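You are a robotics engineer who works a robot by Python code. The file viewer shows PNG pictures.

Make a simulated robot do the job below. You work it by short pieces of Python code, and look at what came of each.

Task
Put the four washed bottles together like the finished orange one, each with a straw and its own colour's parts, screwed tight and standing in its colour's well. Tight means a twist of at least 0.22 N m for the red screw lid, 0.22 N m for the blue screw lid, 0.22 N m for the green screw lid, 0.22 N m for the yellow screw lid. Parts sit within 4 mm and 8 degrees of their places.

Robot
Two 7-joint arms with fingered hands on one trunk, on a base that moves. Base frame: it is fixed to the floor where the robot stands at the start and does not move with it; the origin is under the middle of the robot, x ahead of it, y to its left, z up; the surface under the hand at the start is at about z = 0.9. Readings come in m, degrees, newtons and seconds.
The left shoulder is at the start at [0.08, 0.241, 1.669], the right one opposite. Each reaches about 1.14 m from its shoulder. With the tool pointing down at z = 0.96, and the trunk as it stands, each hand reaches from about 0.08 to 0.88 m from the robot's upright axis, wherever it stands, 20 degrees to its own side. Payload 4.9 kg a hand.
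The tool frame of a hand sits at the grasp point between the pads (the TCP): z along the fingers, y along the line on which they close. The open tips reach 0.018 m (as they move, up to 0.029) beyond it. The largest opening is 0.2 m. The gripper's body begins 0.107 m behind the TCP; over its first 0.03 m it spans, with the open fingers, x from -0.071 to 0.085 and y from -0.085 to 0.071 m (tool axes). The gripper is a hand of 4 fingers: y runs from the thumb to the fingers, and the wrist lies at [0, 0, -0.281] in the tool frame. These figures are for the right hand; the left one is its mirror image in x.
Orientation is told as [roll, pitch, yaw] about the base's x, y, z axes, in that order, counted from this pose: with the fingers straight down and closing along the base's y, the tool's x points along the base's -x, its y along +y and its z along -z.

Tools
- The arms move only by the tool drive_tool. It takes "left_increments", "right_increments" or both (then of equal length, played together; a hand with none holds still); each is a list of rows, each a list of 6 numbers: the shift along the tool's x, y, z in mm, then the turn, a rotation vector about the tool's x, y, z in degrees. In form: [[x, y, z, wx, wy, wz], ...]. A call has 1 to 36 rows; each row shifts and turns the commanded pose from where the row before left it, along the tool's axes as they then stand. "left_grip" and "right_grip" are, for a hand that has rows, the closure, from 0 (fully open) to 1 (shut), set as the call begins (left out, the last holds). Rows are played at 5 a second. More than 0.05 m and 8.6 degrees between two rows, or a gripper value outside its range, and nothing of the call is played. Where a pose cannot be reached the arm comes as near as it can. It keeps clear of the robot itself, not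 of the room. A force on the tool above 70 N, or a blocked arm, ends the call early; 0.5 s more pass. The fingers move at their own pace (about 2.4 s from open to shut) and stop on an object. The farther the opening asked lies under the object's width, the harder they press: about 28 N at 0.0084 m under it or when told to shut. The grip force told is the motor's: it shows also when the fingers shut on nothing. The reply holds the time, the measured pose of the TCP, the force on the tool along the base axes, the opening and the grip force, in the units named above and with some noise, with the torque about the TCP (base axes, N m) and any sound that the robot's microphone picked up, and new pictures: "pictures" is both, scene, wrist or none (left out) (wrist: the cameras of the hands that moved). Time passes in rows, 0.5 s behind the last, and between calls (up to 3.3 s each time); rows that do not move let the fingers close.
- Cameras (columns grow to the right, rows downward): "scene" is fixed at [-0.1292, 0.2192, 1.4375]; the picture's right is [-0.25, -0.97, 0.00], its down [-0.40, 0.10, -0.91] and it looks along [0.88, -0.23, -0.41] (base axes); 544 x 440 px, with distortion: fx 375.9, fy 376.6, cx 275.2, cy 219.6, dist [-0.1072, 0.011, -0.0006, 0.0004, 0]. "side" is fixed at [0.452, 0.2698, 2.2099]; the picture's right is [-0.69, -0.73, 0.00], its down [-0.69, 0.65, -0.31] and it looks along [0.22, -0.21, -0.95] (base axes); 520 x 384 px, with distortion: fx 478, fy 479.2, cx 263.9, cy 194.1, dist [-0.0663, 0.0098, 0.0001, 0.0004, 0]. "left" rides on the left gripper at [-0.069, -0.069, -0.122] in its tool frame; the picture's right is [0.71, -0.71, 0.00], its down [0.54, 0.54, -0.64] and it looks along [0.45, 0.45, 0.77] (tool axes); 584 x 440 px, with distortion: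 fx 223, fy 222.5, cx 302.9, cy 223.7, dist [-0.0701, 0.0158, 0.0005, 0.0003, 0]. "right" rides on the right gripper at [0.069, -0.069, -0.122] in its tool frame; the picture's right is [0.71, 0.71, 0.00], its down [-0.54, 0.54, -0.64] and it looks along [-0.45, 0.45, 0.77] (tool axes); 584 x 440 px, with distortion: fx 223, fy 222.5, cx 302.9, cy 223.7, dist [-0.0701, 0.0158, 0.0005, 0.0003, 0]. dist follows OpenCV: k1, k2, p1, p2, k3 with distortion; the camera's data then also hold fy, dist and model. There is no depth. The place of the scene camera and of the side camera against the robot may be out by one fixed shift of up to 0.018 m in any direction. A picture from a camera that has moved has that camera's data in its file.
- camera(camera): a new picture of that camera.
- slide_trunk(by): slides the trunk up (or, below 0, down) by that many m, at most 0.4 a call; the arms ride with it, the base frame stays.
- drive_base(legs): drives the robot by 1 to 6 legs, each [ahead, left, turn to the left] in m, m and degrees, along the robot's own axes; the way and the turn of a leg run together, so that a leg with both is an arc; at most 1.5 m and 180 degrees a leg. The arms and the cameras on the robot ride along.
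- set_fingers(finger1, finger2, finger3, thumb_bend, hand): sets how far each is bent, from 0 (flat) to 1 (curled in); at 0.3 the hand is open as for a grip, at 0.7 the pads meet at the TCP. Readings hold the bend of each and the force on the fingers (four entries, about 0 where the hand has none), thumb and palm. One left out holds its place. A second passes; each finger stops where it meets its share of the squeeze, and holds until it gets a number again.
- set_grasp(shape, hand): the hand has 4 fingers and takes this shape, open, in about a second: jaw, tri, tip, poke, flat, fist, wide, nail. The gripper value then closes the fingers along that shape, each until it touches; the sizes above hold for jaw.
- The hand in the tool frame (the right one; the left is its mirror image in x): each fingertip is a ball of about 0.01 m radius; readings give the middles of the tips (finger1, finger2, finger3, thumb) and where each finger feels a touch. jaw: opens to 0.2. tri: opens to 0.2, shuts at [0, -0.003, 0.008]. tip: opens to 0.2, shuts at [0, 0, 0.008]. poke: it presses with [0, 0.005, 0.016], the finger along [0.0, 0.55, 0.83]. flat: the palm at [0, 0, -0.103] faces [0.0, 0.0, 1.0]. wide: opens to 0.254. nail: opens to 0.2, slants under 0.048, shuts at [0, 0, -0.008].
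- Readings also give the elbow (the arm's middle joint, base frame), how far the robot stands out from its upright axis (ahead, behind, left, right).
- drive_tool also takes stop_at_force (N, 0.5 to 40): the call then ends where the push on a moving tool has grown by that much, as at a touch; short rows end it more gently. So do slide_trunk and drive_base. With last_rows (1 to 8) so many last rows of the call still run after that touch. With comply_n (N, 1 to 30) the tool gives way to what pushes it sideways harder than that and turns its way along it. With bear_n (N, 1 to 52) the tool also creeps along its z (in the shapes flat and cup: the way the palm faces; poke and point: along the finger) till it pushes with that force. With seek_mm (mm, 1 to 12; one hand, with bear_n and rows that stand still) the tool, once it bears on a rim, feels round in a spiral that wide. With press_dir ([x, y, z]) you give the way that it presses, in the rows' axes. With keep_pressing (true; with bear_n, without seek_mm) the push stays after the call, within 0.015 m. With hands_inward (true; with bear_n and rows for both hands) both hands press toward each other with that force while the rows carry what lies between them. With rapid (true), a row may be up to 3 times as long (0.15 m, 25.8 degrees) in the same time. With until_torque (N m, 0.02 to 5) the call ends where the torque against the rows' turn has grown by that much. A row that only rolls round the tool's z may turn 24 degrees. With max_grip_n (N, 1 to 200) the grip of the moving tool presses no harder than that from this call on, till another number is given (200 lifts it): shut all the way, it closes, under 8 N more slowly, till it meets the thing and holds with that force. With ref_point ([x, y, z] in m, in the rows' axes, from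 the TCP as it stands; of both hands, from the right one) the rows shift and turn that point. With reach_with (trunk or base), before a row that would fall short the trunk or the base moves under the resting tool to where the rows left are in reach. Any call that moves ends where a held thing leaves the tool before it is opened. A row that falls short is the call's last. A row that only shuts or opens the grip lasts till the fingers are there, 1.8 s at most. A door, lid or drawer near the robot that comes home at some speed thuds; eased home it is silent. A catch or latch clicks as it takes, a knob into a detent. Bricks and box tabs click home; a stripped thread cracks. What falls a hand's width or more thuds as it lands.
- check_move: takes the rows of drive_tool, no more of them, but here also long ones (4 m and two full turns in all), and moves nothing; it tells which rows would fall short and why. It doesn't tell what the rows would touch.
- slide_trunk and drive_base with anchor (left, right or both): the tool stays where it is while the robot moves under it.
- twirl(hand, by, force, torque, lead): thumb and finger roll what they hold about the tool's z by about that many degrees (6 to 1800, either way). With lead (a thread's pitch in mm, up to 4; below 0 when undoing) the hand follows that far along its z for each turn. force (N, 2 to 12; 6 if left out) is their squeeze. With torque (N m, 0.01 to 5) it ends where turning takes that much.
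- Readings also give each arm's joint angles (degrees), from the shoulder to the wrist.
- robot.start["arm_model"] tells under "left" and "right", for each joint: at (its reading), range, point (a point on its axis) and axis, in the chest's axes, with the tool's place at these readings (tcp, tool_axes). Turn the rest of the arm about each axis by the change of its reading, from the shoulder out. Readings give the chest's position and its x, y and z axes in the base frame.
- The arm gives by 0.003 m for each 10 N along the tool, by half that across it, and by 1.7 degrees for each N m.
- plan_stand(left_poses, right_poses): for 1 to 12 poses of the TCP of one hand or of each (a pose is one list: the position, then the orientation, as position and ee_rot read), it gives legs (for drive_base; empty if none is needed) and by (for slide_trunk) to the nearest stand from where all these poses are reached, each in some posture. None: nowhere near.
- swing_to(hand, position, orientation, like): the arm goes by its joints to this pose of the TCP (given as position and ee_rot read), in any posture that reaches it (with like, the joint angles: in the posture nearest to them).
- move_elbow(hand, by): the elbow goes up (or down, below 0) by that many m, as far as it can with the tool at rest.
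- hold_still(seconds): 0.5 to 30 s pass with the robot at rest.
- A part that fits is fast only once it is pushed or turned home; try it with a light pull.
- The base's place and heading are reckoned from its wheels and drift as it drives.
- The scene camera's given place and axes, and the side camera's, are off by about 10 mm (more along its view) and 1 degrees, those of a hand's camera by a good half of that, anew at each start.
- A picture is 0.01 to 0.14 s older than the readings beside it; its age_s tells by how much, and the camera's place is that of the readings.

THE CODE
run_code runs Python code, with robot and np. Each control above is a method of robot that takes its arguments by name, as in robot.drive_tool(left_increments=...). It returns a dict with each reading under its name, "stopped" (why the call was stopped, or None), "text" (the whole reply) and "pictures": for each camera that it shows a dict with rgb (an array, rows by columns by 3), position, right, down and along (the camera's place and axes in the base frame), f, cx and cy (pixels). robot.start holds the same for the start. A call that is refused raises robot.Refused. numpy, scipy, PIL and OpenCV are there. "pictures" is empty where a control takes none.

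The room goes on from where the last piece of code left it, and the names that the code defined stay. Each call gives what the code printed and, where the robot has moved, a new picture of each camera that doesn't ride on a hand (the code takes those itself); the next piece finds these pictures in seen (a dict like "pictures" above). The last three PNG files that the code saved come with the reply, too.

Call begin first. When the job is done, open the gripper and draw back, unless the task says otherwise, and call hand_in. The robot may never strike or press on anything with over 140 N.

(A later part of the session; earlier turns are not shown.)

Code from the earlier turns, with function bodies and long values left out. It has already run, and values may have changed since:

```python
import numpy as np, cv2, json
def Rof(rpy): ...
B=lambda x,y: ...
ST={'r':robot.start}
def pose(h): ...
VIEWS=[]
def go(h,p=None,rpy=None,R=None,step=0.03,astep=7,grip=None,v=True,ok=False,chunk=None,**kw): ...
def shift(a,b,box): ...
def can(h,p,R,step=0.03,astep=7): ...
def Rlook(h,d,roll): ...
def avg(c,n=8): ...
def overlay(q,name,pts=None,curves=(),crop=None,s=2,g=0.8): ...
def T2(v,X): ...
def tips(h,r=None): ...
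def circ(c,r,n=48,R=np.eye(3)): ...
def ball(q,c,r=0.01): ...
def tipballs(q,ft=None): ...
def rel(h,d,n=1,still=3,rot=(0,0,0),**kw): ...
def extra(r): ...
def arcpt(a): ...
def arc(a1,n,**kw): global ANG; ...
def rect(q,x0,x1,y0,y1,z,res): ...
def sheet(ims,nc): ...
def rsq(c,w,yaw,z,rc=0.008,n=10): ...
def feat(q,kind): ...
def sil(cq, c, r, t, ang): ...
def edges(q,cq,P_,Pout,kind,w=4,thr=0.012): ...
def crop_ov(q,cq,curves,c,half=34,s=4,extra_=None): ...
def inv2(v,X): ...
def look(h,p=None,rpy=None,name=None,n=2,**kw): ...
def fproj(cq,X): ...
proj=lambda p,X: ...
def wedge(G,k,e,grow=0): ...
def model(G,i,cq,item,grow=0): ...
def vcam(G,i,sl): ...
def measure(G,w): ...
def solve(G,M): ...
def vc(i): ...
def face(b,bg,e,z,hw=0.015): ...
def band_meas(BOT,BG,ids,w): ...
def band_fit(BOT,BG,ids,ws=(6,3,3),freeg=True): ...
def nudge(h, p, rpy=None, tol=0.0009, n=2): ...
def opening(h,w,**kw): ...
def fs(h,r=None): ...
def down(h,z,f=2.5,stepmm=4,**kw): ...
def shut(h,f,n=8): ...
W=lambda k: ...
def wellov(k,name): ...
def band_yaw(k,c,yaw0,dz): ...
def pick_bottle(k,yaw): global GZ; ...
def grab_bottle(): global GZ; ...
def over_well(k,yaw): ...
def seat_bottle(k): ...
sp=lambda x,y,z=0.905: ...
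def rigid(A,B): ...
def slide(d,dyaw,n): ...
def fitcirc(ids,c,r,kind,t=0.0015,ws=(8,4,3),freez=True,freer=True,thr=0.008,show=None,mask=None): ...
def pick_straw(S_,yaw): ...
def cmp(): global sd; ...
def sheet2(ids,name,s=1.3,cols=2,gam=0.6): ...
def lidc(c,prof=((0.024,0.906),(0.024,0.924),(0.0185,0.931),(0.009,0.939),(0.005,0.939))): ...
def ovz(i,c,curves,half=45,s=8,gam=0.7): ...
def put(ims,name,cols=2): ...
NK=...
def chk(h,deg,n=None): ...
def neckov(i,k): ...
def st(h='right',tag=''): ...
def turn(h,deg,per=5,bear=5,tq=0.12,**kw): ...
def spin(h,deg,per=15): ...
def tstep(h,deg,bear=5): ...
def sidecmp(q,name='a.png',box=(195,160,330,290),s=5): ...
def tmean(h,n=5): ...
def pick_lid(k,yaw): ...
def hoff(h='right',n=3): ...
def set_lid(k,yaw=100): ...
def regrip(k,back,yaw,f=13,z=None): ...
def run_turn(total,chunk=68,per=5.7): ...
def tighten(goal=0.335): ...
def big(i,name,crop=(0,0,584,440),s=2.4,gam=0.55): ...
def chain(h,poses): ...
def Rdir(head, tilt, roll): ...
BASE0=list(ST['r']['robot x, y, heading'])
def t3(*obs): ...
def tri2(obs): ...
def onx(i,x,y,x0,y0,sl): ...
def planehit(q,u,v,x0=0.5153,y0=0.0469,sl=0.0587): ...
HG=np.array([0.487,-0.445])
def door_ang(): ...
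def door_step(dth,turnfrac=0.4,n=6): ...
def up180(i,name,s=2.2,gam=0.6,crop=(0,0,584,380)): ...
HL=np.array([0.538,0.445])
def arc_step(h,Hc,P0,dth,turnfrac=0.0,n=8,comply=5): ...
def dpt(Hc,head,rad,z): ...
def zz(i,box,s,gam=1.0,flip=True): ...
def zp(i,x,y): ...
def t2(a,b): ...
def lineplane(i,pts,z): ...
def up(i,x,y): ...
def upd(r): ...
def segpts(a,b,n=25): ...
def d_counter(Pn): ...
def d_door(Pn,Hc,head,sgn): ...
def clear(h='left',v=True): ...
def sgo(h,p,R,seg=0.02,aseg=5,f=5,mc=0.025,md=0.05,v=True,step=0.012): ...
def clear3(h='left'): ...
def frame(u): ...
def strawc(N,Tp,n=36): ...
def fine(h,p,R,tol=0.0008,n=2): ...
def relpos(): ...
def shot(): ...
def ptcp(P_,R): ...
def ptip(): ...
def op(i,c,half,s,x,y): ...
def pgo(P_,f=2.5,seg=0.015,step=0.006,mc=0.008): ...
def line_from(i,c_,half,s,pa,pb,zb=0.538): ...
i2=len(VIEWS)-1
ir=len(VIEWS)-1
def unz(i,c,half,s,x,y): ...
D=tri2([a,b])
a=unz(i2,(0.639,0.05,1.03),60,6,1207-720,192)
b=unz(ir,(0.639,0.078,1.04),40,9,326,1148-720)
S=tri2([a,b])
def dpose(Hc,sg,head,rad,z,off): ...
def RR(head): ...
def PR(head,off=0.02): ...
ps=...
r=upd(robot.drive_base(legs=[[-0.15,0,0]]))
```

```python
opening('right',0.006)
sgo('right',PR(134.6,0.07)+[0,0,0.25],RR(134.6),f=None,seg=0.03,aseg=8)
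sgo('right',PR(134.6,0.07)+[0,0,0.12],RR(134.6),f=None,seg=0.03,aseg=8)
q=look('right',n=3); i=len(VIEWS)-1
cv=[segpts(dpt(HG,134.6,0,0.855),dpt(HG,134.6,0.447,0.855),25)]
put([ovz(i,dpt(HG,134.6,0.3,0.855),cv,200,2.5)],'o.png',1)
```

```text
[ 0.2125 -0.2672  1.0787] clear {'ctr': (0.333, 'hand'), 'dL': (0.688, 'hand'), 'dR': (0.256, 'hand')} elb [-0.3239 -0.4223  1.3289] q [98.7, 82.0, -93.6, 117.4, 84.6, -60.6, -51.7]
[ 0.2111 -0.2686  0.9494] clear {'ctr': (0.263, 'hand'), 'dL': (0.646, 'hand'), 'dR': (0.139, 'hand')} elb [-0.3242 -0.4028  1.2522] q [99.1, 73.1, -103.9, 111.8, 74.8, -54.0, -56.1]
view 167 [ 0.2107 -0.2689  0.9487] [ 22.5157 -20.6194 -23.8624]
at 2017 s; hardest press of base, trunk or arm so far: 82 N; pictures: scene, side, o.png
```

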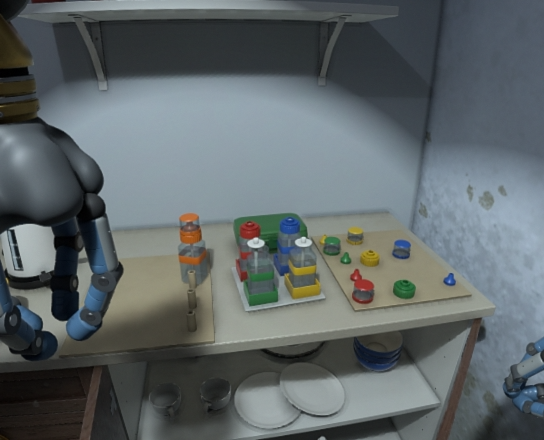

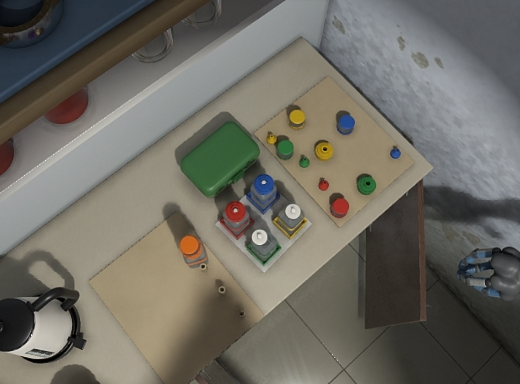

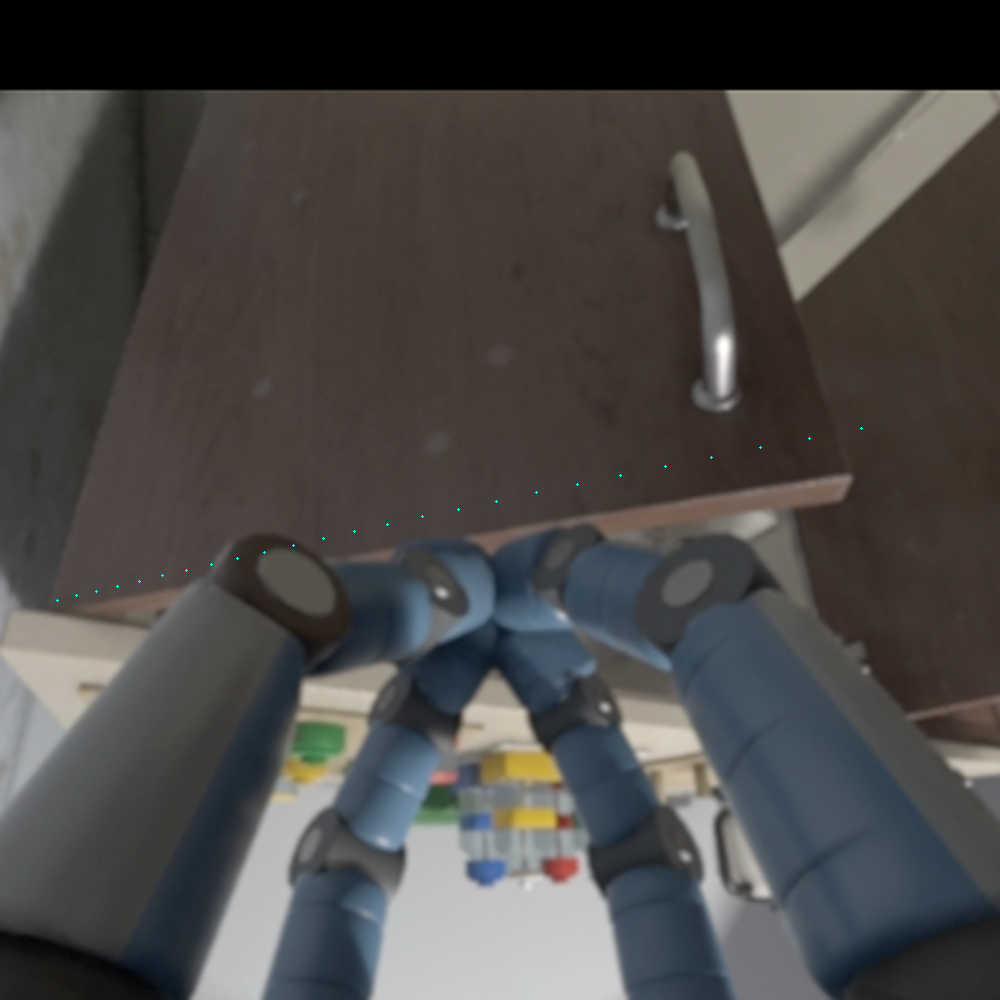

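```python
def snd(r): return [l for l in r['text'].split('\n') if any(w in l.lower() for w in('sound','heard','click','thud','crack','snap'))]
go('right',PR(134.6,0.07),R=RR(134.6),step=0.012,stop_at_force=4,v=False); clear('right')
for hh in (134.6,128,122,116,110,104,99,95):
    r=go('right',PR(hh),R=RR(hh),step=0.008,stop_at_force=7,v=False,ok=True); DOORR=min(hh,132)
    print(hh,np.round(pose('right')[0],3),r['right_ft_force'],r['right_elbow'],np.round(clear3('right'),3),snd(r),r['stopped'])
    if r['stopped']: break
q=look('right',n=3); i=len(VIEWS)-1; big(i,'r.png',s=1.8)
```

```text
clear {'ctr': (0.23, 'hand'), 'dL': (0.62, 'hand'), 'dR': (0.047, 'hand')} elb [-0.3124 -0.3802  1.188 ] q [97.7, 65.2, -111.2, 102.7, 67.8, -47.4, -59.9]
134.6 [ 0.249 -0.232  0.832] [-0.1, 0.4, -0.7] [-0.2752, -0.376, 1.1831] [0.197 0.588 0.023] [] None
128 [ 0.275 -0.208  0.825] [0.2, 0.3, 0.5] [-0.2645, -0.3622, 1.1603] [0.178 0.561 0.01 ] [] None
122 [ 0.304 -0.187  0.822] [0.7, 0.3, -0.1] [-0.2519, -0.3427, 1.13] [0.156 0.537 0.008] [] None
116 [ 0.333 -0.174  0.818] [-1.0, -0.6, 0.2] [-0.2402, -0.3245, 1.1091] [0.134 0.522 0.01 ] [] None
110 [ 0.361 -0.16   0.814] [0.4, 0.1, -0.4] [-0.2249, -0.3005, 1.0876] [0.111 0.503 0.011] [] None
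104 [ 0.393 -0.151  0.812] [-0.4, 0.5, 0.1] [-0.2101, -0.277, 1.0674] [0.086 0.489 0.012] [] None
99 [ 0.42  -0.147  0.807] [-0.2, 0.9, 0.2] [-0.192, -0.2551, 1.0534] [0.063 0.481 0.013] [] None
95 [ 0.441 -0.145  0.806] [-0.2, -0.5, -0.3] [-0.1843, -0.2398, 1.0428] [0.045 0.477 0.015] ['heard: click'] None
view 168 [ 0.439  -0.1449  0.8074] [ 41.2085 -33.0709 -53.3135]
at 2043 s; hardest press of base, trunk or arm so far: 82 N; pictures: scene, side, r.png
```

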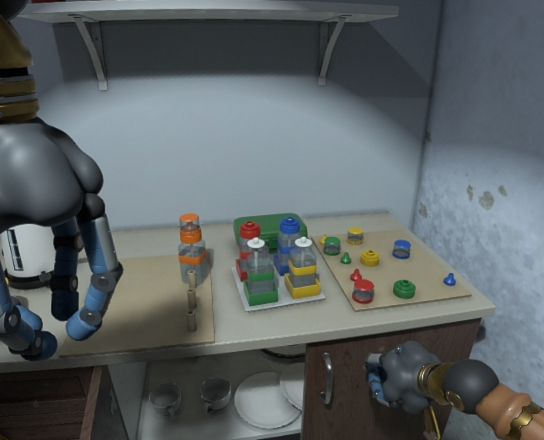

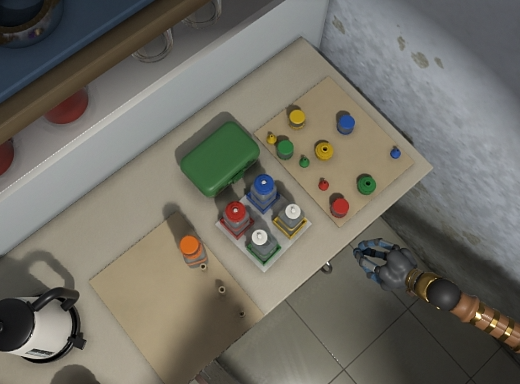

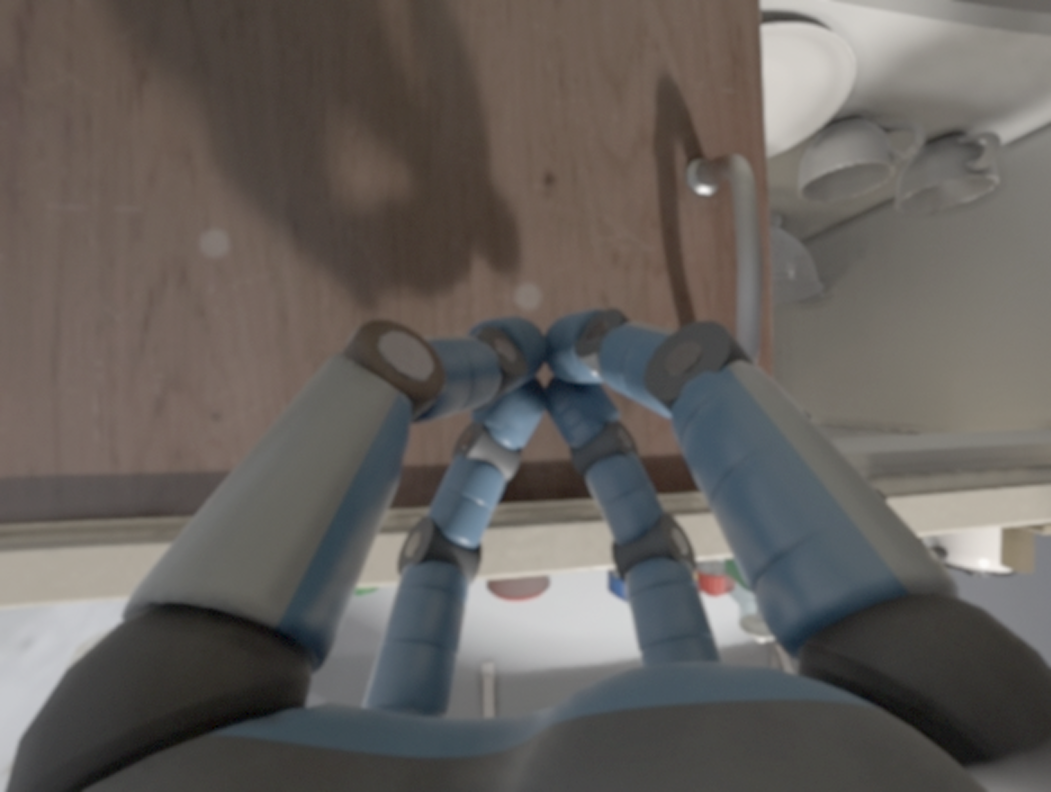

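```python
DOORR=86.6
r=go('right',PR(85),R=RR(86.6),step=0.003,stop_at_force=3,v=False,ok=True); st('right'); print(np.round(tips('right'),4))
p,R=pose('right'); tp=tips('right'); print('face gap',[round(0.513+0.059*t[1]-t[0]-0.01,4) for t in tp])
rel('right',[-80,0,0],n=4)
sgo('right',(0.33,-0.15,0.95),Rdir(0,35,-45),f=None,seg=0.04,aseg=8,md=0.0)
sgo('right',(0.33,-0.17,1.2),Rof((0,0,10)),f=None,seg=0.04,aseg=8)
```

```text
p [ 0.481  -0.1465  0.7994] rpy [ 44.  -34.8 -58.6] F [-1.3, 0.2, 0.0] T [0.02, 0.01, 0.01] op 0.0056 gf 0.1 [] stopped in row 8 (right hand): the force on the tool changed by as much as was asked; the commanded pose now l
[[ 0.4819 -0.1374  0.7866]
 [ 0.4934 -0.1373  0.8023]
 [ 0.4932 -0.155   0.8024]
 [ 0.4824 -0.156   0.7874]]
face gap [np.float64(0.013), np.float64(0.0015), np.float64(0.0006), np.float64(0.0114)]
[ 0.3307 -0.1504  0.95  ] clear {'ctr': (0.175, 'hand'), 'dL': (0.506, 'hand'), 'dR': (0.21, 'hand')} elb [-0.2128 -0.2881  1.075 ] q [82.0, 45.0, -87.4, 114.5, 33.8, -76.5, -21.2]
[ 0.333  -0.1715  1.2008] clear {'ctr': (0.356, 'hand'), 'dL': (0.653, 'hand'), 'dR': (0.401, 'hand')} elb [-0.0416 -0.3466  1.3966] q [60.4, 89.9, -78.2, 91.5, 90.1, -101.7, -68.2]
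at 2063 s; hardest press of base, trunk or arm so far: 82 N; pictures: scene, side
```

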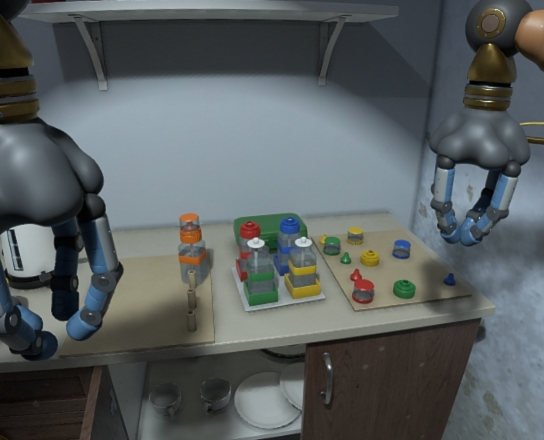

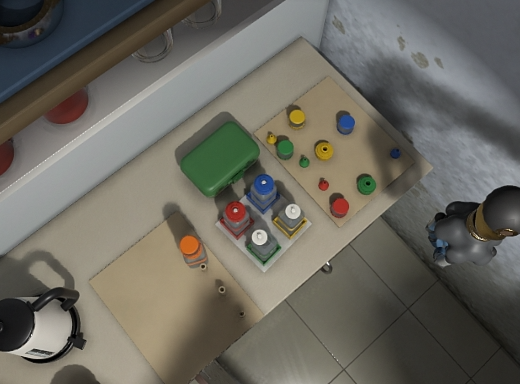

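```python
def RL(head):
    a=(head+181.4)/88; hh=-65+60*a; return Rdir(hh,28+27*a,hh+45)
def PL(head,off=0.02):
    a=(head+181.4)/88; return dpose(HL,-1,head,0.32-0.02*a,0.83-0.03*a,off)
ps=[(PL(-181.4,0.08)+[0,0,0.3],RL(-181.4)),(PL(-181.4,0.08),RL(-181.4))]+[(PL(hh),RL(hh)) for hh in (-181.4,-160,-140,-120,-105,-93.4,-91)]
for p_,R_ in ps: print(np.round(p_,3), np.round(p_-0.281*R_[:,2],3))
t=chain('left',ps); print(t[:300])
if 'every row' in t:
    opening('left',0.006,max_grip_n=30)
    sgo('left',PL(-181.4,0.08)+[0,0,0.3],RL(-181.4),f=None,seg=0.04,aseg=10)
    sgo('left',PL(-181.4,0.08)+[0,0,0.13],RL(-181.4),f=None,seg=0.04,aseg=10)
    q=look('left',n=3); i=len(VIEWS)-1
    cv=[segpts(dpt(HL,-181.4,0,0.855),dpt(HL,-181.4,0.447,0.855),25)]
    put([ovz(i,dpt(HL,-181.4,0.3,0.855),cv,200,2.5)],'o.png',1)
```

```text
[0.22  0.533 1.13 ] [0.164 0.652 1.378]
[0.22  0.533 0.83 ] [0.164 0.652 1.078]
[0.219 0.473 0.83 ] [0.163 0.592 1.078]
[0.235 0.356 0.823] [0.133 0.479 1.054]
[0.287 0.261 0.816] [0.14  0.37  1.029]
[0.368 0.19  0.809] [0.179 0.27  1.001]
[0.44  0.158 0.804] [0.226 0.207 0.979]
[0.5   0.147 0.8  ] [0.271 0.167 0.961]
[0.513 0.146 0.799] [0.281 0.16  0.957]
left hand would fall short: row 6, 7, 8, 9 (row 6: joint 5 at its end (1 is at the shoulder); short by 0.067 m and 9.0 degrees; another posture of the arm reaches the last pose; with reach_with the robot looks for a place from which the rows are in reach)
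left fingertips at the last pose, as now ben
at 2063 s; hardest press of base, trunk or arm so far: 82 N; pictures: scene, side
```

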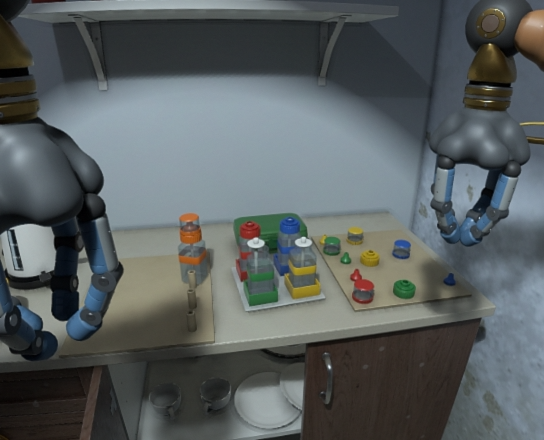

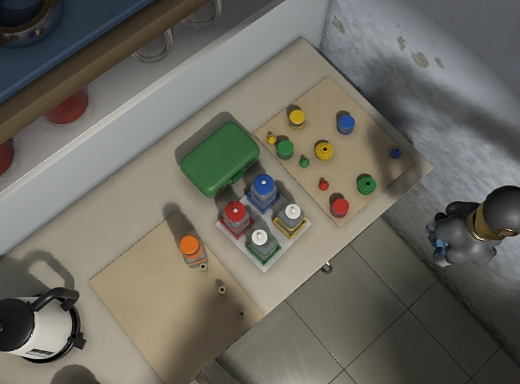

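```python
for (h0,h1,t0,t1,ro) in ((-50,15,20,50,45),(-50,25,20,50,45),(-50,15,20,45,135),(-40,15,15,45,45),(-40,30,15,50,45)):
    def RL(head):
        a=(head+181.4)/88; hh=h0+(h1-h0)*a; return Rdir(hh,t0+(t1-t0)*a**1.5,hh+ro)
    ps=[(PL(-181.4,0.08)+[0,0,0.3],RL(-181.4)),(PL(-181.4,0.08),RL(-181.4))]+[(PL(hh),RL(hh)) for hh in (-181.4,-160,-140,-120,-105,-93.4,-91)]
    print((h0,h1,t0,t1,ro),chain('left',ps).split('\n')[0][:160])
```

```text
(-50, 15, 20, 50, 45) every row is in reach
(-50, 25, 20, 50, 45) left hand would fall short: row 9 (row 9: the arm is stretched; short by 0.007 m and 1.0 degrees; the last pose is in reach with the trunk moved by -0.05 m; wit
(-50, 15, 20, 45, 135) every row is in reach
(-40, 15, 15, 45, 45) every row is in reach
(-40, 30, 15, 50, 45) left hand would fall short: row 8, 9 (row 8: the arm is stretched; short by 0.005 m and 1.0 degrees; the last pose is in reach with the trunk moved by -0.1 m; w
at 2063 s; hardest press of base, trunk or arm so far: 82 N; pictures: scene, side
```

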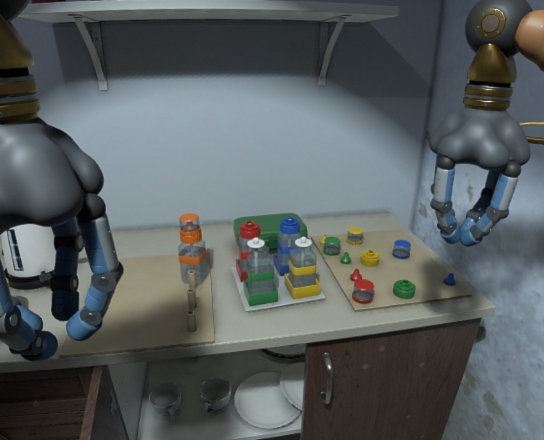

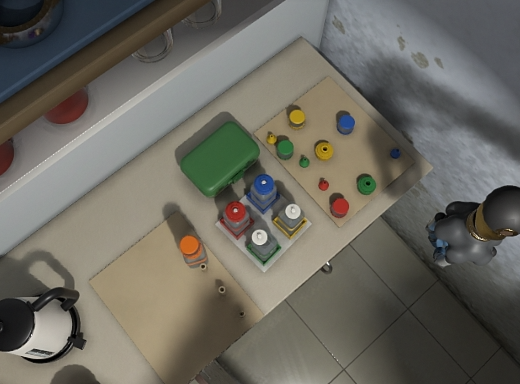

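```python
h0,h1,t0,t1,ro=(-50,15,20,50,45)
opening('left',0.006,max_grip_n=30)
sgo('left',PL(-181.4,0.08)+[0,0,0.3],RL(-181.4),f=None,seg=0.04,aseg=10)
sgo('left',PL(-181.4,0.08)+[0,0,0.13],RL(-181.4),f=None,seg=0.04,aseg=10)
q=look('left',n=3); i=len(VIEWS)-1
cv=[segpts(dpt(HL,-181.4,0,0.855),dpt(HL,-181.4,0.447,0.855),25)]
put([ovz(i,dpt(HL,-181.4,0.3,0.855),cv,200,2.5)],'o.png',1)
```

```text
[0.2217 0.5341 1.1294] clear {'ctr': (0.387, 'hand'), 'dL': (0.308, 'hand'), 'dR': (0.66, 'hand')} elb [-0.1219  0.9124  1.3486] q [71.3, 84.5, -85.7, 125.6, -93.3, 76.5, -41.5]
[0.2185 0.5324 0.9609] clear {'ctr': (0.289, 'hand'), 'dL': (0.148, 'hand'), 'dR': (0.591, 'hand')} elb [-0.1377  0.8987  1.2494] q [72.8, 73.2, -102.4, 121.4, -110.9, 68.3, -44.7]
view 169 [0.2178 0.5345 0.9611] [-14.4381 -14.0155  -3.1363]
at 2081 s; hardest press of base, trunk or arm so far: 82 N; pictures: scene, side, o.png
```

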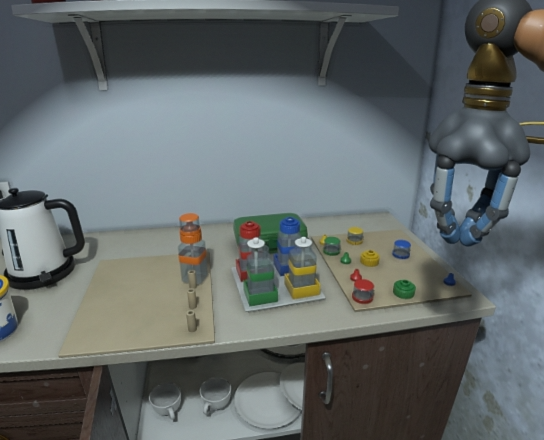

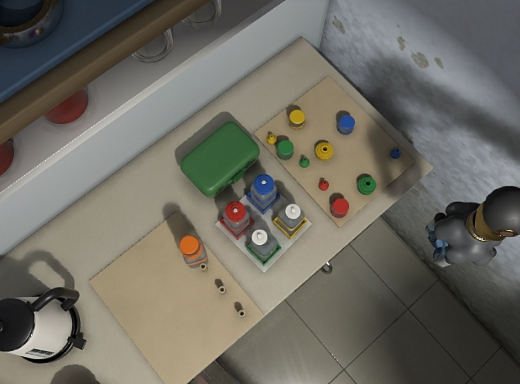

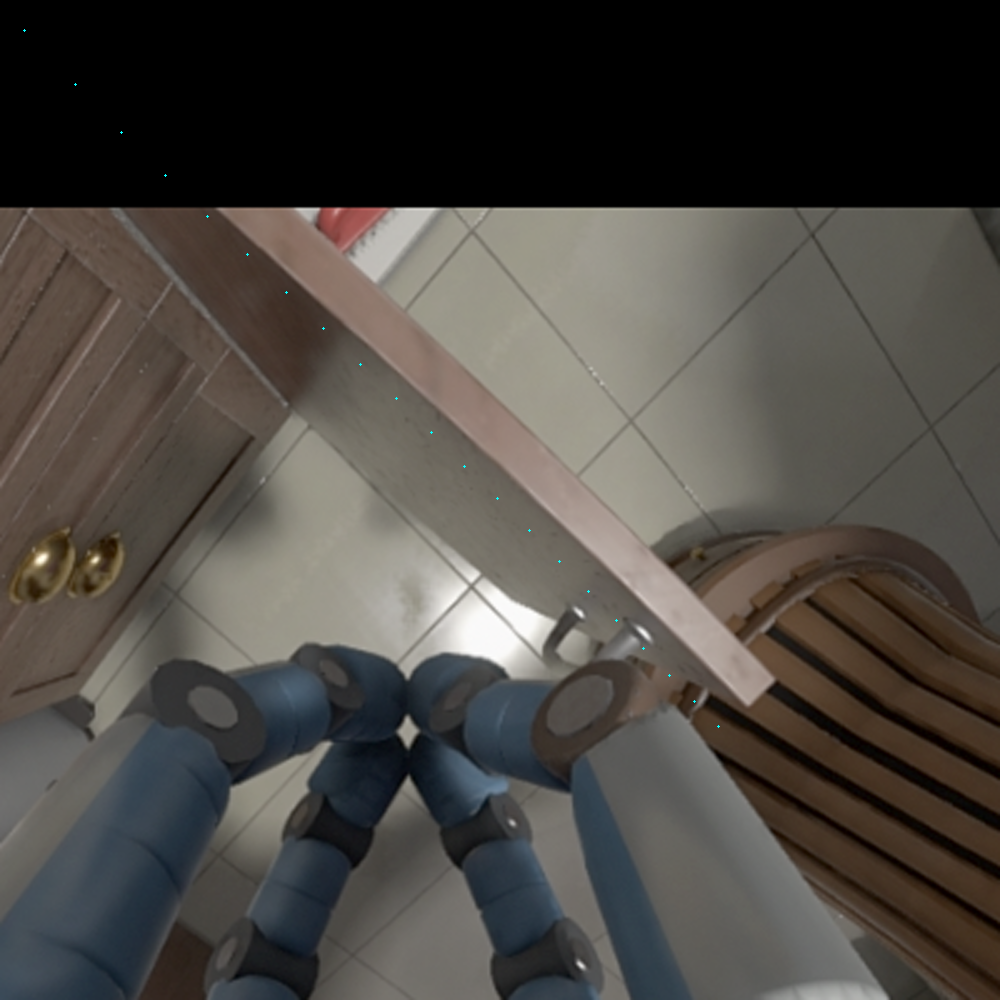

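```python
go('left',PL(-181.4,0.07),R=RL(-181.4),step=0.012,stop_at_force=4,v=False); clear('left')
for hh in list(np.arange(-181.4,-108,7))+[-106,-102,-99]:
    r=go('left',PL(hh),R=RL(hh),step=0.008,stop_at_force=7,v=False,ok=True); DOORL=max(hh,-178)
    c3=clear3('left')
    print(round(hh),np.round(pose('left')[0],3),r['left_ft_force'],r['left_elbow'],np.round(c3,3),snd(r),r['stopped'])
    if r['stopped'] or snd(r) or c3[0]<0.02: break
q=look('left',n=3); i=len(VIEWS)-1; big(i,'r.png',s=1.8)
```

```text
clear {'ctr': (0.248, 'hand'), 'dL': (0.035, 'hand'), 'dR': (0.551, 'hand')} elb [-0.1428  0.8687  1.1845] q [71.4, 65.0, -112.5, 111.6, -121.0, 60.3, -47.4]
-181 [0.218 0.471 0.83 ] [0.5, -0.2, 0.6] [-0.12, 0.8509, 1.1696] [0.249 0.014 0.49 ] [] None
-174 [0.218 0.436 0.827] [0.5, 0.9, -0.1] [-0.1105, 0.829, 1.1506] [0.25  0.003 0.463] [] None
-167 [0.226 0.396 0.825] [0.1, -0.4, 0.1] [-0.0984, 0.7995, 1.1228] [0.24  0.001 0.429] [] None
-160 [0.234 0.358 0.823] [0.5, -0.7, 0.2] [-0.0886, 0.7712, 1.1001] [ 0.233 -0.     0.401] [] None
-153 [0.246 0.321 0.82 ] [-0.2, 0.8, 0.3] [-0.0805, 0.7351, 1.0773] [ 0.221 -0.002  0.371] [] None
-146 [0.269 0.29  0.818] [0.0, -0.5, 0.3] [-0.0619, 0.7009, 1.0662] [ 0.203 -0.002  0.341] [] None
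-139 [0.288 0.258 0.816] [-0.4, 0.0, -0.3] [-0.0539, 0.667, 1.0567] [ 0.187 -0.003  0.305] [] None
-132 [0.317 0.231 0.814] [-0.4, 0.9, 0.5] [-0.0282, 0.6381, 1.0621] [ 0.165 -0.003  0.267] [] None
-125 [0.344 0.205 0.811] [0.0, 0.4, 0.2] [0.0117, 0.6104, 1.087] [ 0.142 -0.002  0.229] [] None
-118 [0.374 0.186 0.808] [-0.1, -0.6, -0.1] [0.0476, 0.5769, 1.1176] [0.117 0.001 0.194] [] None
-111 [0.408 0.169 0.806] [0.3, 0.6, 0.3] [0.0697, 0.5335, 1.1394] [0.086 0.001 0.156] [] None
-106 [0.435 0.16  0.805] [0.9, -0.1, 0.0] [0.0835, 0.4973, 1.1616] [0.061 0.004 0.129] [] None
-102 [0.457 0.154 0.802] [-0.8, -0.2, 0.1] [0.0928, 0.4614, 1.1794] [0.04  0.003 0.107] ['heard: click'] None
view 170 [0.4559 0.1553 0.8011] [-36.1044 -30.5306  63.8826]
at 2114 s; hardest press of base, trunk or arm so far: 82 N; pictures: scene, side, r.png
```

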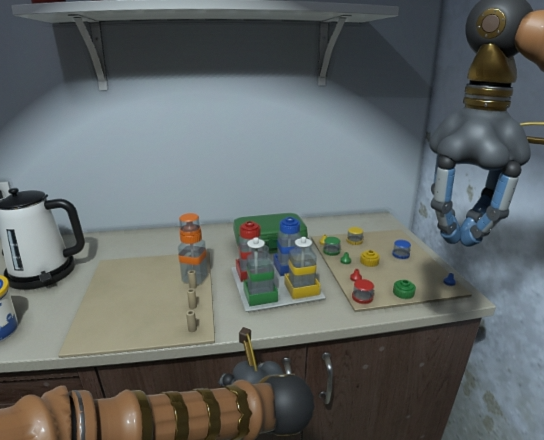

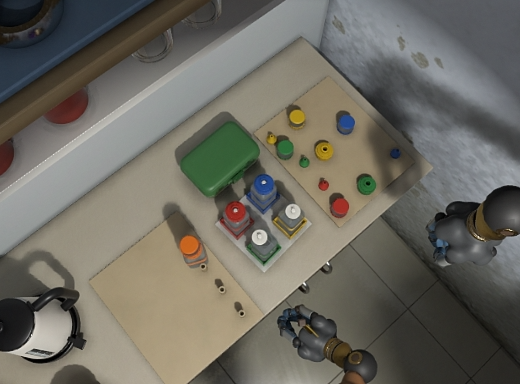

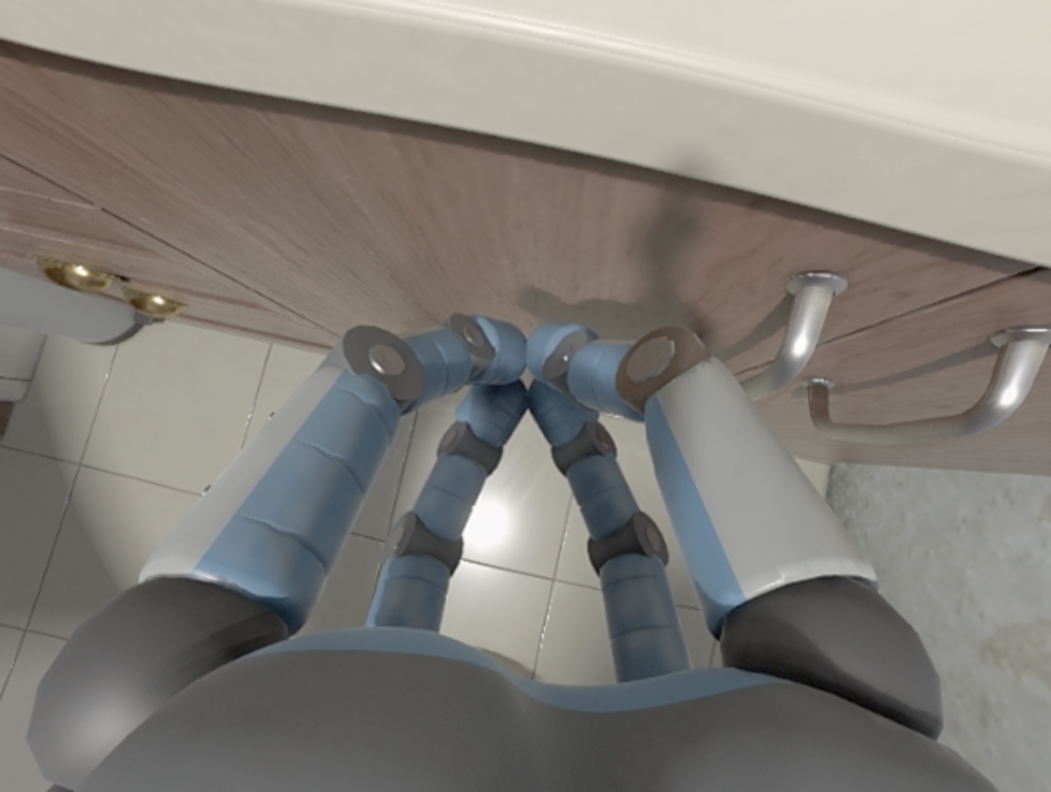

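```python
DOORL=-93.4
rel('left',[-70,0,0],n=4)
sgo('left',(0.30,0.25,0.95),Rdir(0,25,50),f=None,seg=0.04,aseg=8,md=0.0)
sgo('left',(0.10,0.45,1.15),Rof((0,0,30)),f=None,seg=0.04,aseg=8)
sgo('right',(0.13,-0.08,1.15),Rof((0,0,10)),f=None,seg=0.03,aseg=8)
r=ST['r']; print([l for l in r['text'].split('\n') if any(w in l for w in ('base','chest','stands'))], BASE0)
```

```text
[0.2995 0.2499 0.951 ] clear {'ctr': (0.214, 'hand'), 'dL': (0.245, 'hand'), 'dR': (0.321, 'hand')} elb [0.1205 0.6444 1.3326] q [23.0, 84.5, -109.3, 108.7, -128.0, 74.4, 55.3]
[0.101  0.451  1.1505] clear {'ctr': (0.472, 'hand'), 'dL': (0.506, 'hand'), 'dR': (0.645, 'hand')} elb [-0.0288  0.8453  1.4871] q [56.3, 102.6, -89.4, 135.7, -81.2, 81.2, 18.7]
[ 0.132  -0.0805  1.1486] clear {'ctr': (0.423, 'hand'), 'dL': (0.47, 'hand'), 'dR': (0.462, 'hand')} elb [-0.1355 -0.3959  1.385 ] q [74.3, 89.0, -82.7, 129.8, 93.9, -96.4, -44.0]
['stands out: [0.607, 0.3, 0.66, 0.741]', 'chest position: [-0.375, 0.2614, 1.3875]', 'chest axes: [[1.0, 0.0071, -0.0039], [-0.0071, 1.0, 0.0006], [0.0039, -0.0006, 1.0]]', 'hardest press of base, trunk or arm so far: 82 N'] [0.0986, 0.2648, 0.5]
at 2143 s; hardest press of base, trunk or arm so far: 82 N; pictures: scene, side
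```

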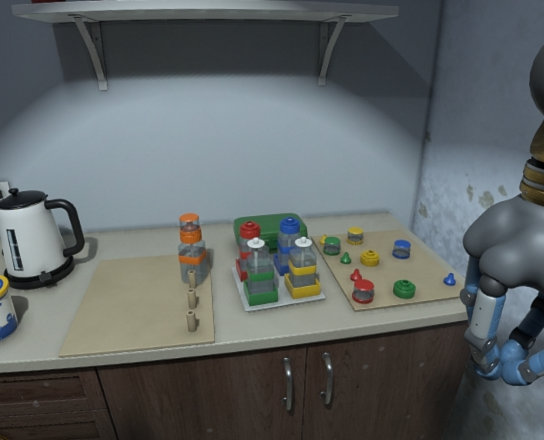

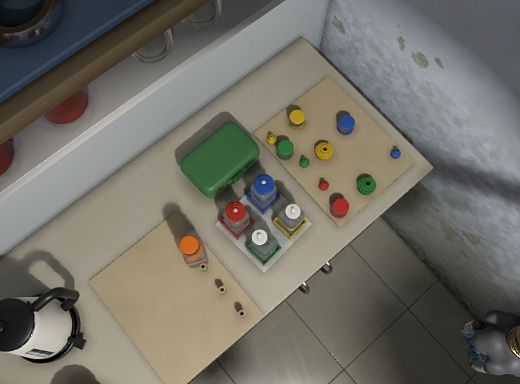

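```python
print([ (k,v) for k,v in ST['r'].items() if k not in ('text','pictures') and not k.startswith(('left','right'))])
r=upd(robot.slide_trunk(by=0.10)); print(r['chest position'],r['right_elbow'],r['right_position'],r['left_position'])
```

```text
[('stopped', None), ('clock', 2142.7), ('trunk travel left (down, up)', [-0.413, 0.427]), ('robot x, y, heading', [-0.3782, 0.2636, 0.5]), ('stands out', [0.607, 0.3, 0.66, 0.741]), ('chest position', [-0.375, 0.2614, 1.3875]), ('chest axes', [[1.0, 0.0071, -0.0039], [-0.0071, 1.0, 0.0006], [0.0039, -0.0006, 1.0]]), ('hardest press of base, trunk or arm so far', '82 N'), ('stops so far', 4)]
[-0.3751, 0.261, 1.4885] [-0.1363, -0.3982, 1.4844] [0.1311, -0.0808, 1.2498] [0.1, 0.4505, 1.2483]
at 2144 s; hardest press of base, trunk or arm so far: 82 N; pictures: scene, side
```

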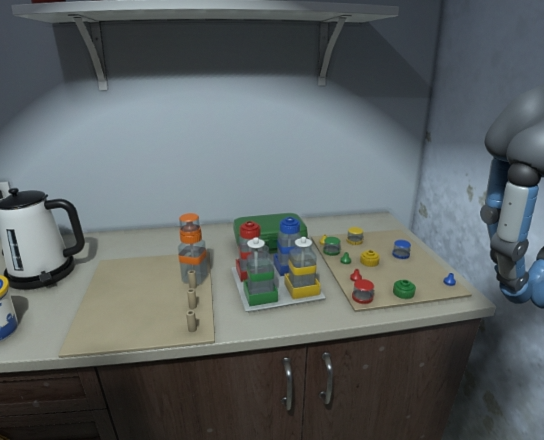

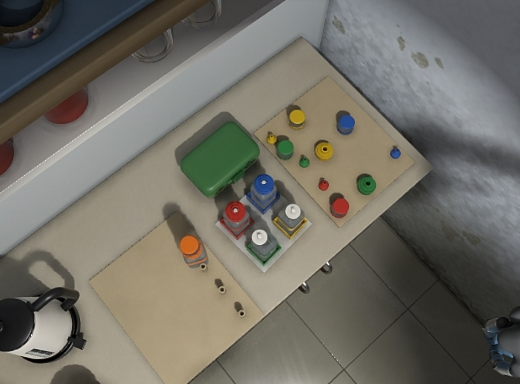

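```python
r=upd(robot.drive_base(legs=[[0.38,-0.002,0]])); print(r['robot x, y, heading'],r['stopped'])
b=r['robot x, y, heading']
r=upd(robot.drive_base(legs=[[0.0986-b[0],0,0]])); print(r['robot x, y, heading'],r['stopped'],r['right_elbow'],r['right_position'],r['left_position'],r['left_elbow'])
```

```text
[-0.0022, 0.2652, 0.9] None
[0.1005, 0.2669, 0.4] None [0.3475, -0.391, 1.4849] [0.6157, -0.0752, 1.2495] [0.5844, 0.4557, 1.2484] [0.4533, 0.8482, 1.5836]
at 2150 s; hardest press of base, trunk or arm so far: 82 N; pictures: scene, side
```

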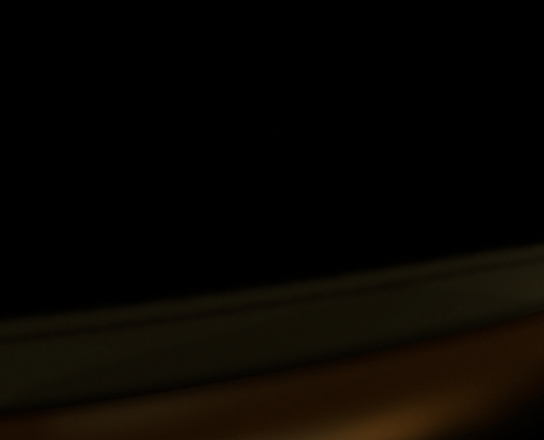

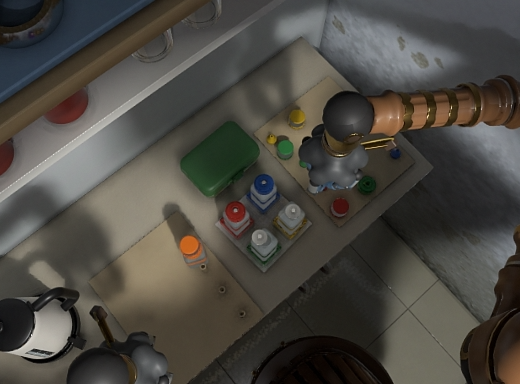

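```python
opening('right',0.10)
ims=[];IV=[]
for p_,yaw in (((0.69,0.03,1.13),10),((0.69,0.03,1.13),100)):
    go('right',(p_[0],p_[1],1.2),(0,0,yaw),v=False)
    q=look('right',p_,(0,0,yaw),n=4); i=len(VIEWS)-1; IV.append(i)
    cv=[circ((*NK[k],1.05),0.0105) for k in 'rb']+[circ((*NK[k],1.038),0.0255) for k in 'rb']+[circ((*NK[k],1.037),0.0197) for k in 'gy']
    ims.append(ovz(i,(0.69,0.03,1.04),cv,100,5))
put(ims,'o.png',2); print(ST['r']['right_elbow'])
```

```text
view 171 [0.6866 0.0266 1.1311] [ 0.0281 -0.1339  9.8498]
view 172 [0.6888 0.0291 1.1304] [ 0.0748  0.1447 99.8929]
[0.4699, -0.3188, 1.4437]
at 2163 s; hardest press of base, trunk or arm so far: 82 N; pictures: scene, side, o.png
```

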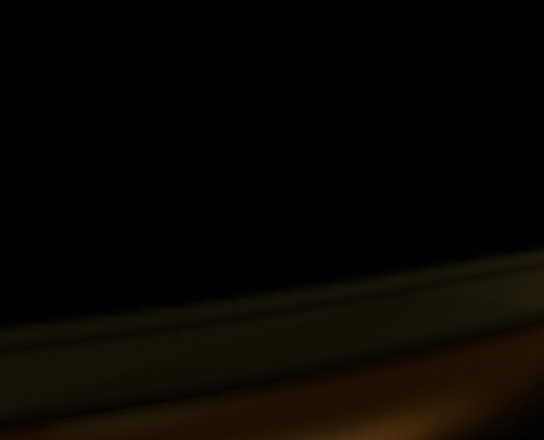

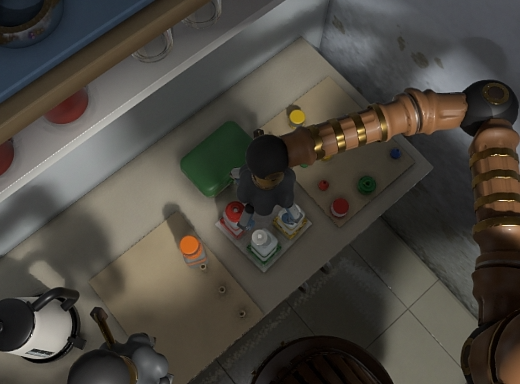

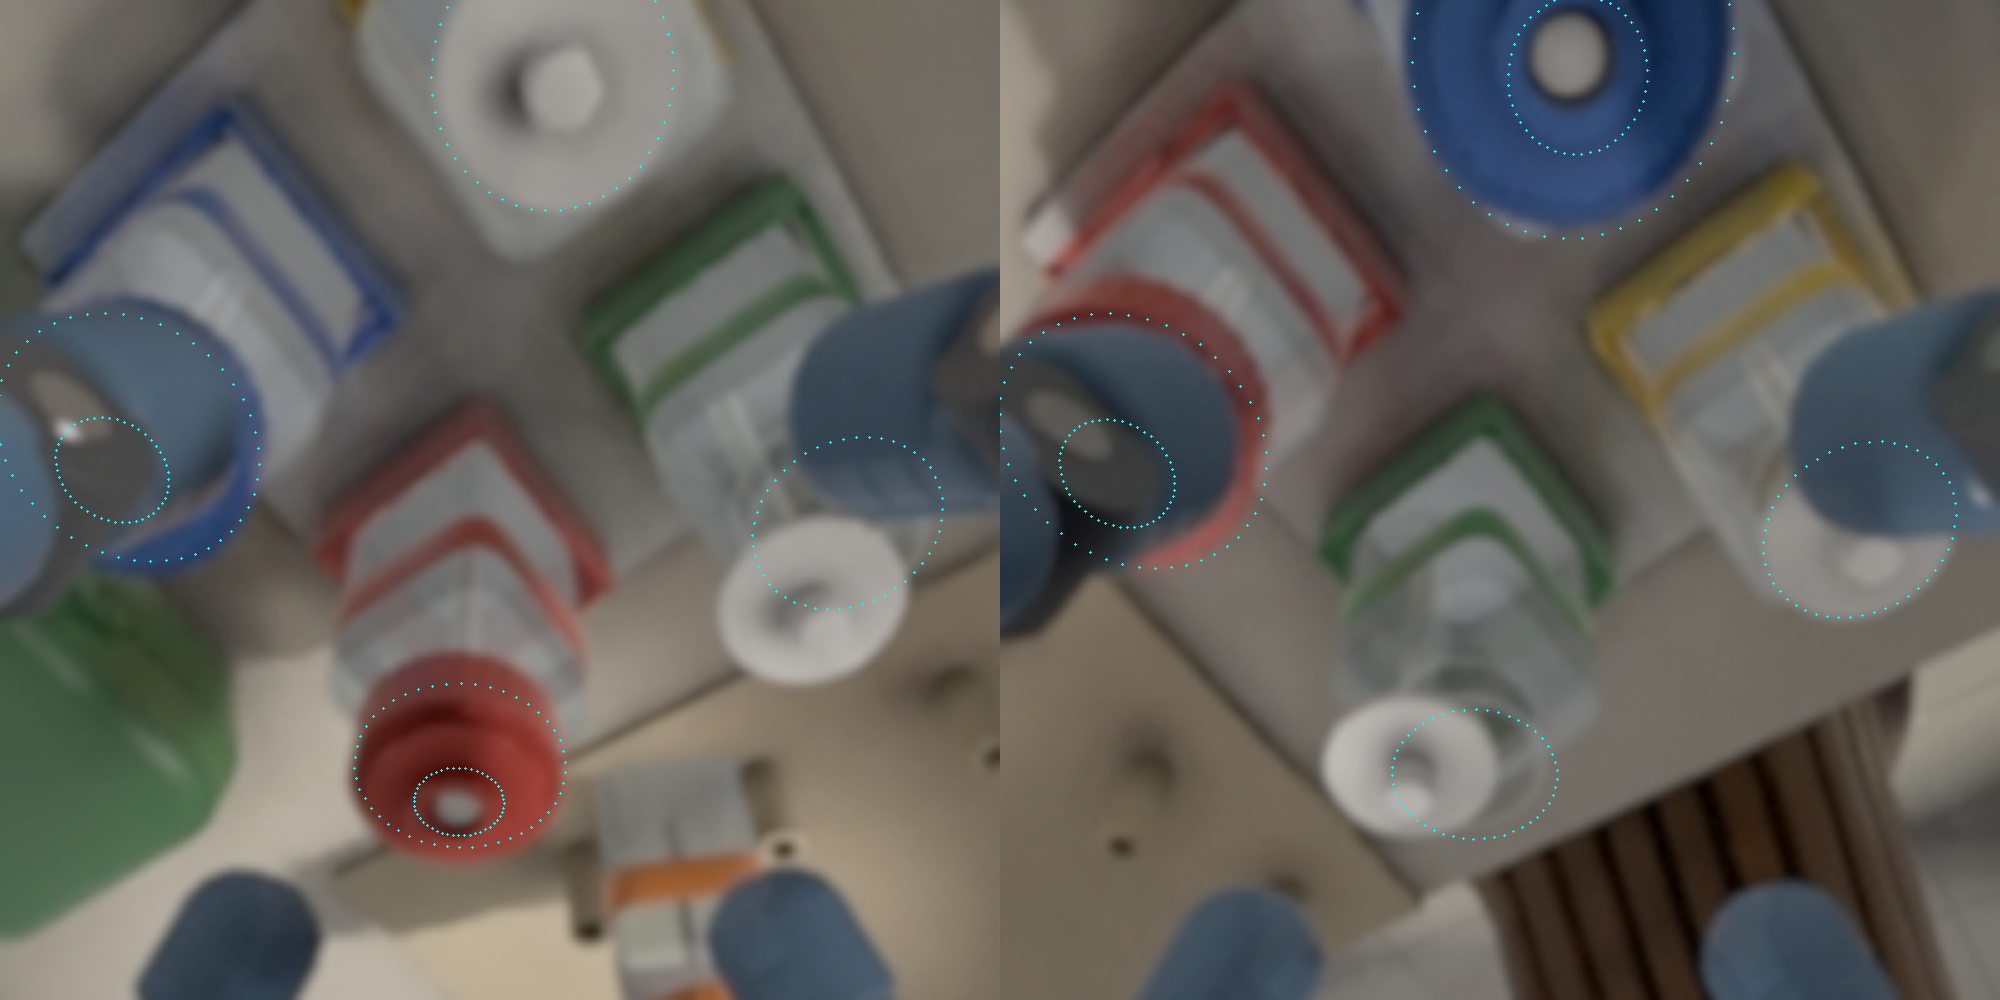

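```python
c=NK['g']+[0.001,0.0005]
go('right',(*c,1.13),(0,0,27),v=False); opening('right',0.086); 
go('right',(*c,1.085),(0,0,27),v=False); nudge('right',(*c,1.085),(0,0,27))
r=down('right',1.051,f=2,stepmm=3); st('right')
q=look('right',n=3); i0=len(VIEWS)-1
if not r['stopped']:
    for w in (0.072,0.062,0.054,0.047,0.042):
        opening('right',w,max_grip_n=4); fs('right')
        if max(ST['r']['right_finger forces'])>1.5: break
q=look('right',n=3); i1=len(VIEWS)-1
cv=[circ((*NK['g'],1.037),0.0197)]
put([ovz(i,(*NK['g'],1.04),cv,70,5) for i in (i0,i1)],'o.png',2)
```

```text
at [0.637  0.0767 1.0846] err mm [-0.   0.8  0.4] rot [ 0.2  0.1 27. ]
 p [0.638  0.0798 1.0511] rpy [ 0.2  0.1 27.1] F [-0.1, -0.3, 0.4] T [-0.03, 0.04, 0.01] op 0.0853 gf 0.1 [] 
view 173 [0.6381 0.0779 1.0515] [ 0.1404  0.1743 26.9352]
right pos [0.638, 0.0798, 1.0512] open 0.0719 gf 0.1 ff [0.0, 0.0, 0.0, 0.1, 0.1, 0.1] F [-0.01, -0.05, 0.22] T [0.03, -0.02, -0.02] [] None
right pos [0.638, 0.0798, 1.0512] open 0.061 gf 0.1 ff [0.0, 0.0, 0.1, 0.0, 0.0, 0.1] F [0.36, 0.21, 0.0] T [-0.01, 0.01, -0.04] [] None
right pos [0.638, 0.0798, 1.0512] open 0.0561 gf 0.0 ff [0.1, 0.0, 0.1, 0.1, 0.0, 0.0] F [0.12, 0.15, 0.03] T [0.01, -0.02, 0.02] [] None
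right pos [0.638, 0.0798, 1.0512] open 0.0464 gf 0.1 ff [0.0, 0.0, 0.1, 0.1, 0.1, 0.0] F [0.17, -0.21, -0.1] T [0.01, 0.02, -0.03] [] None
right pos [0.638, 0.0798, 1.0512] open 0.0409 gf 0.1 ff [0.0, 0.0, 0.0, 0.0, 0.0, 0.0] F [0.35, -0.05, -0.14] T [0.0, -0.01, -0.04] [] None
view 174 [0.6381 0.0779 1.0515] [ 0.1423  0.1733 26.9358]
at 2181 s; hardest press of base, trunk or arm so far: 82 N; pictures: scene, side, o.png
```

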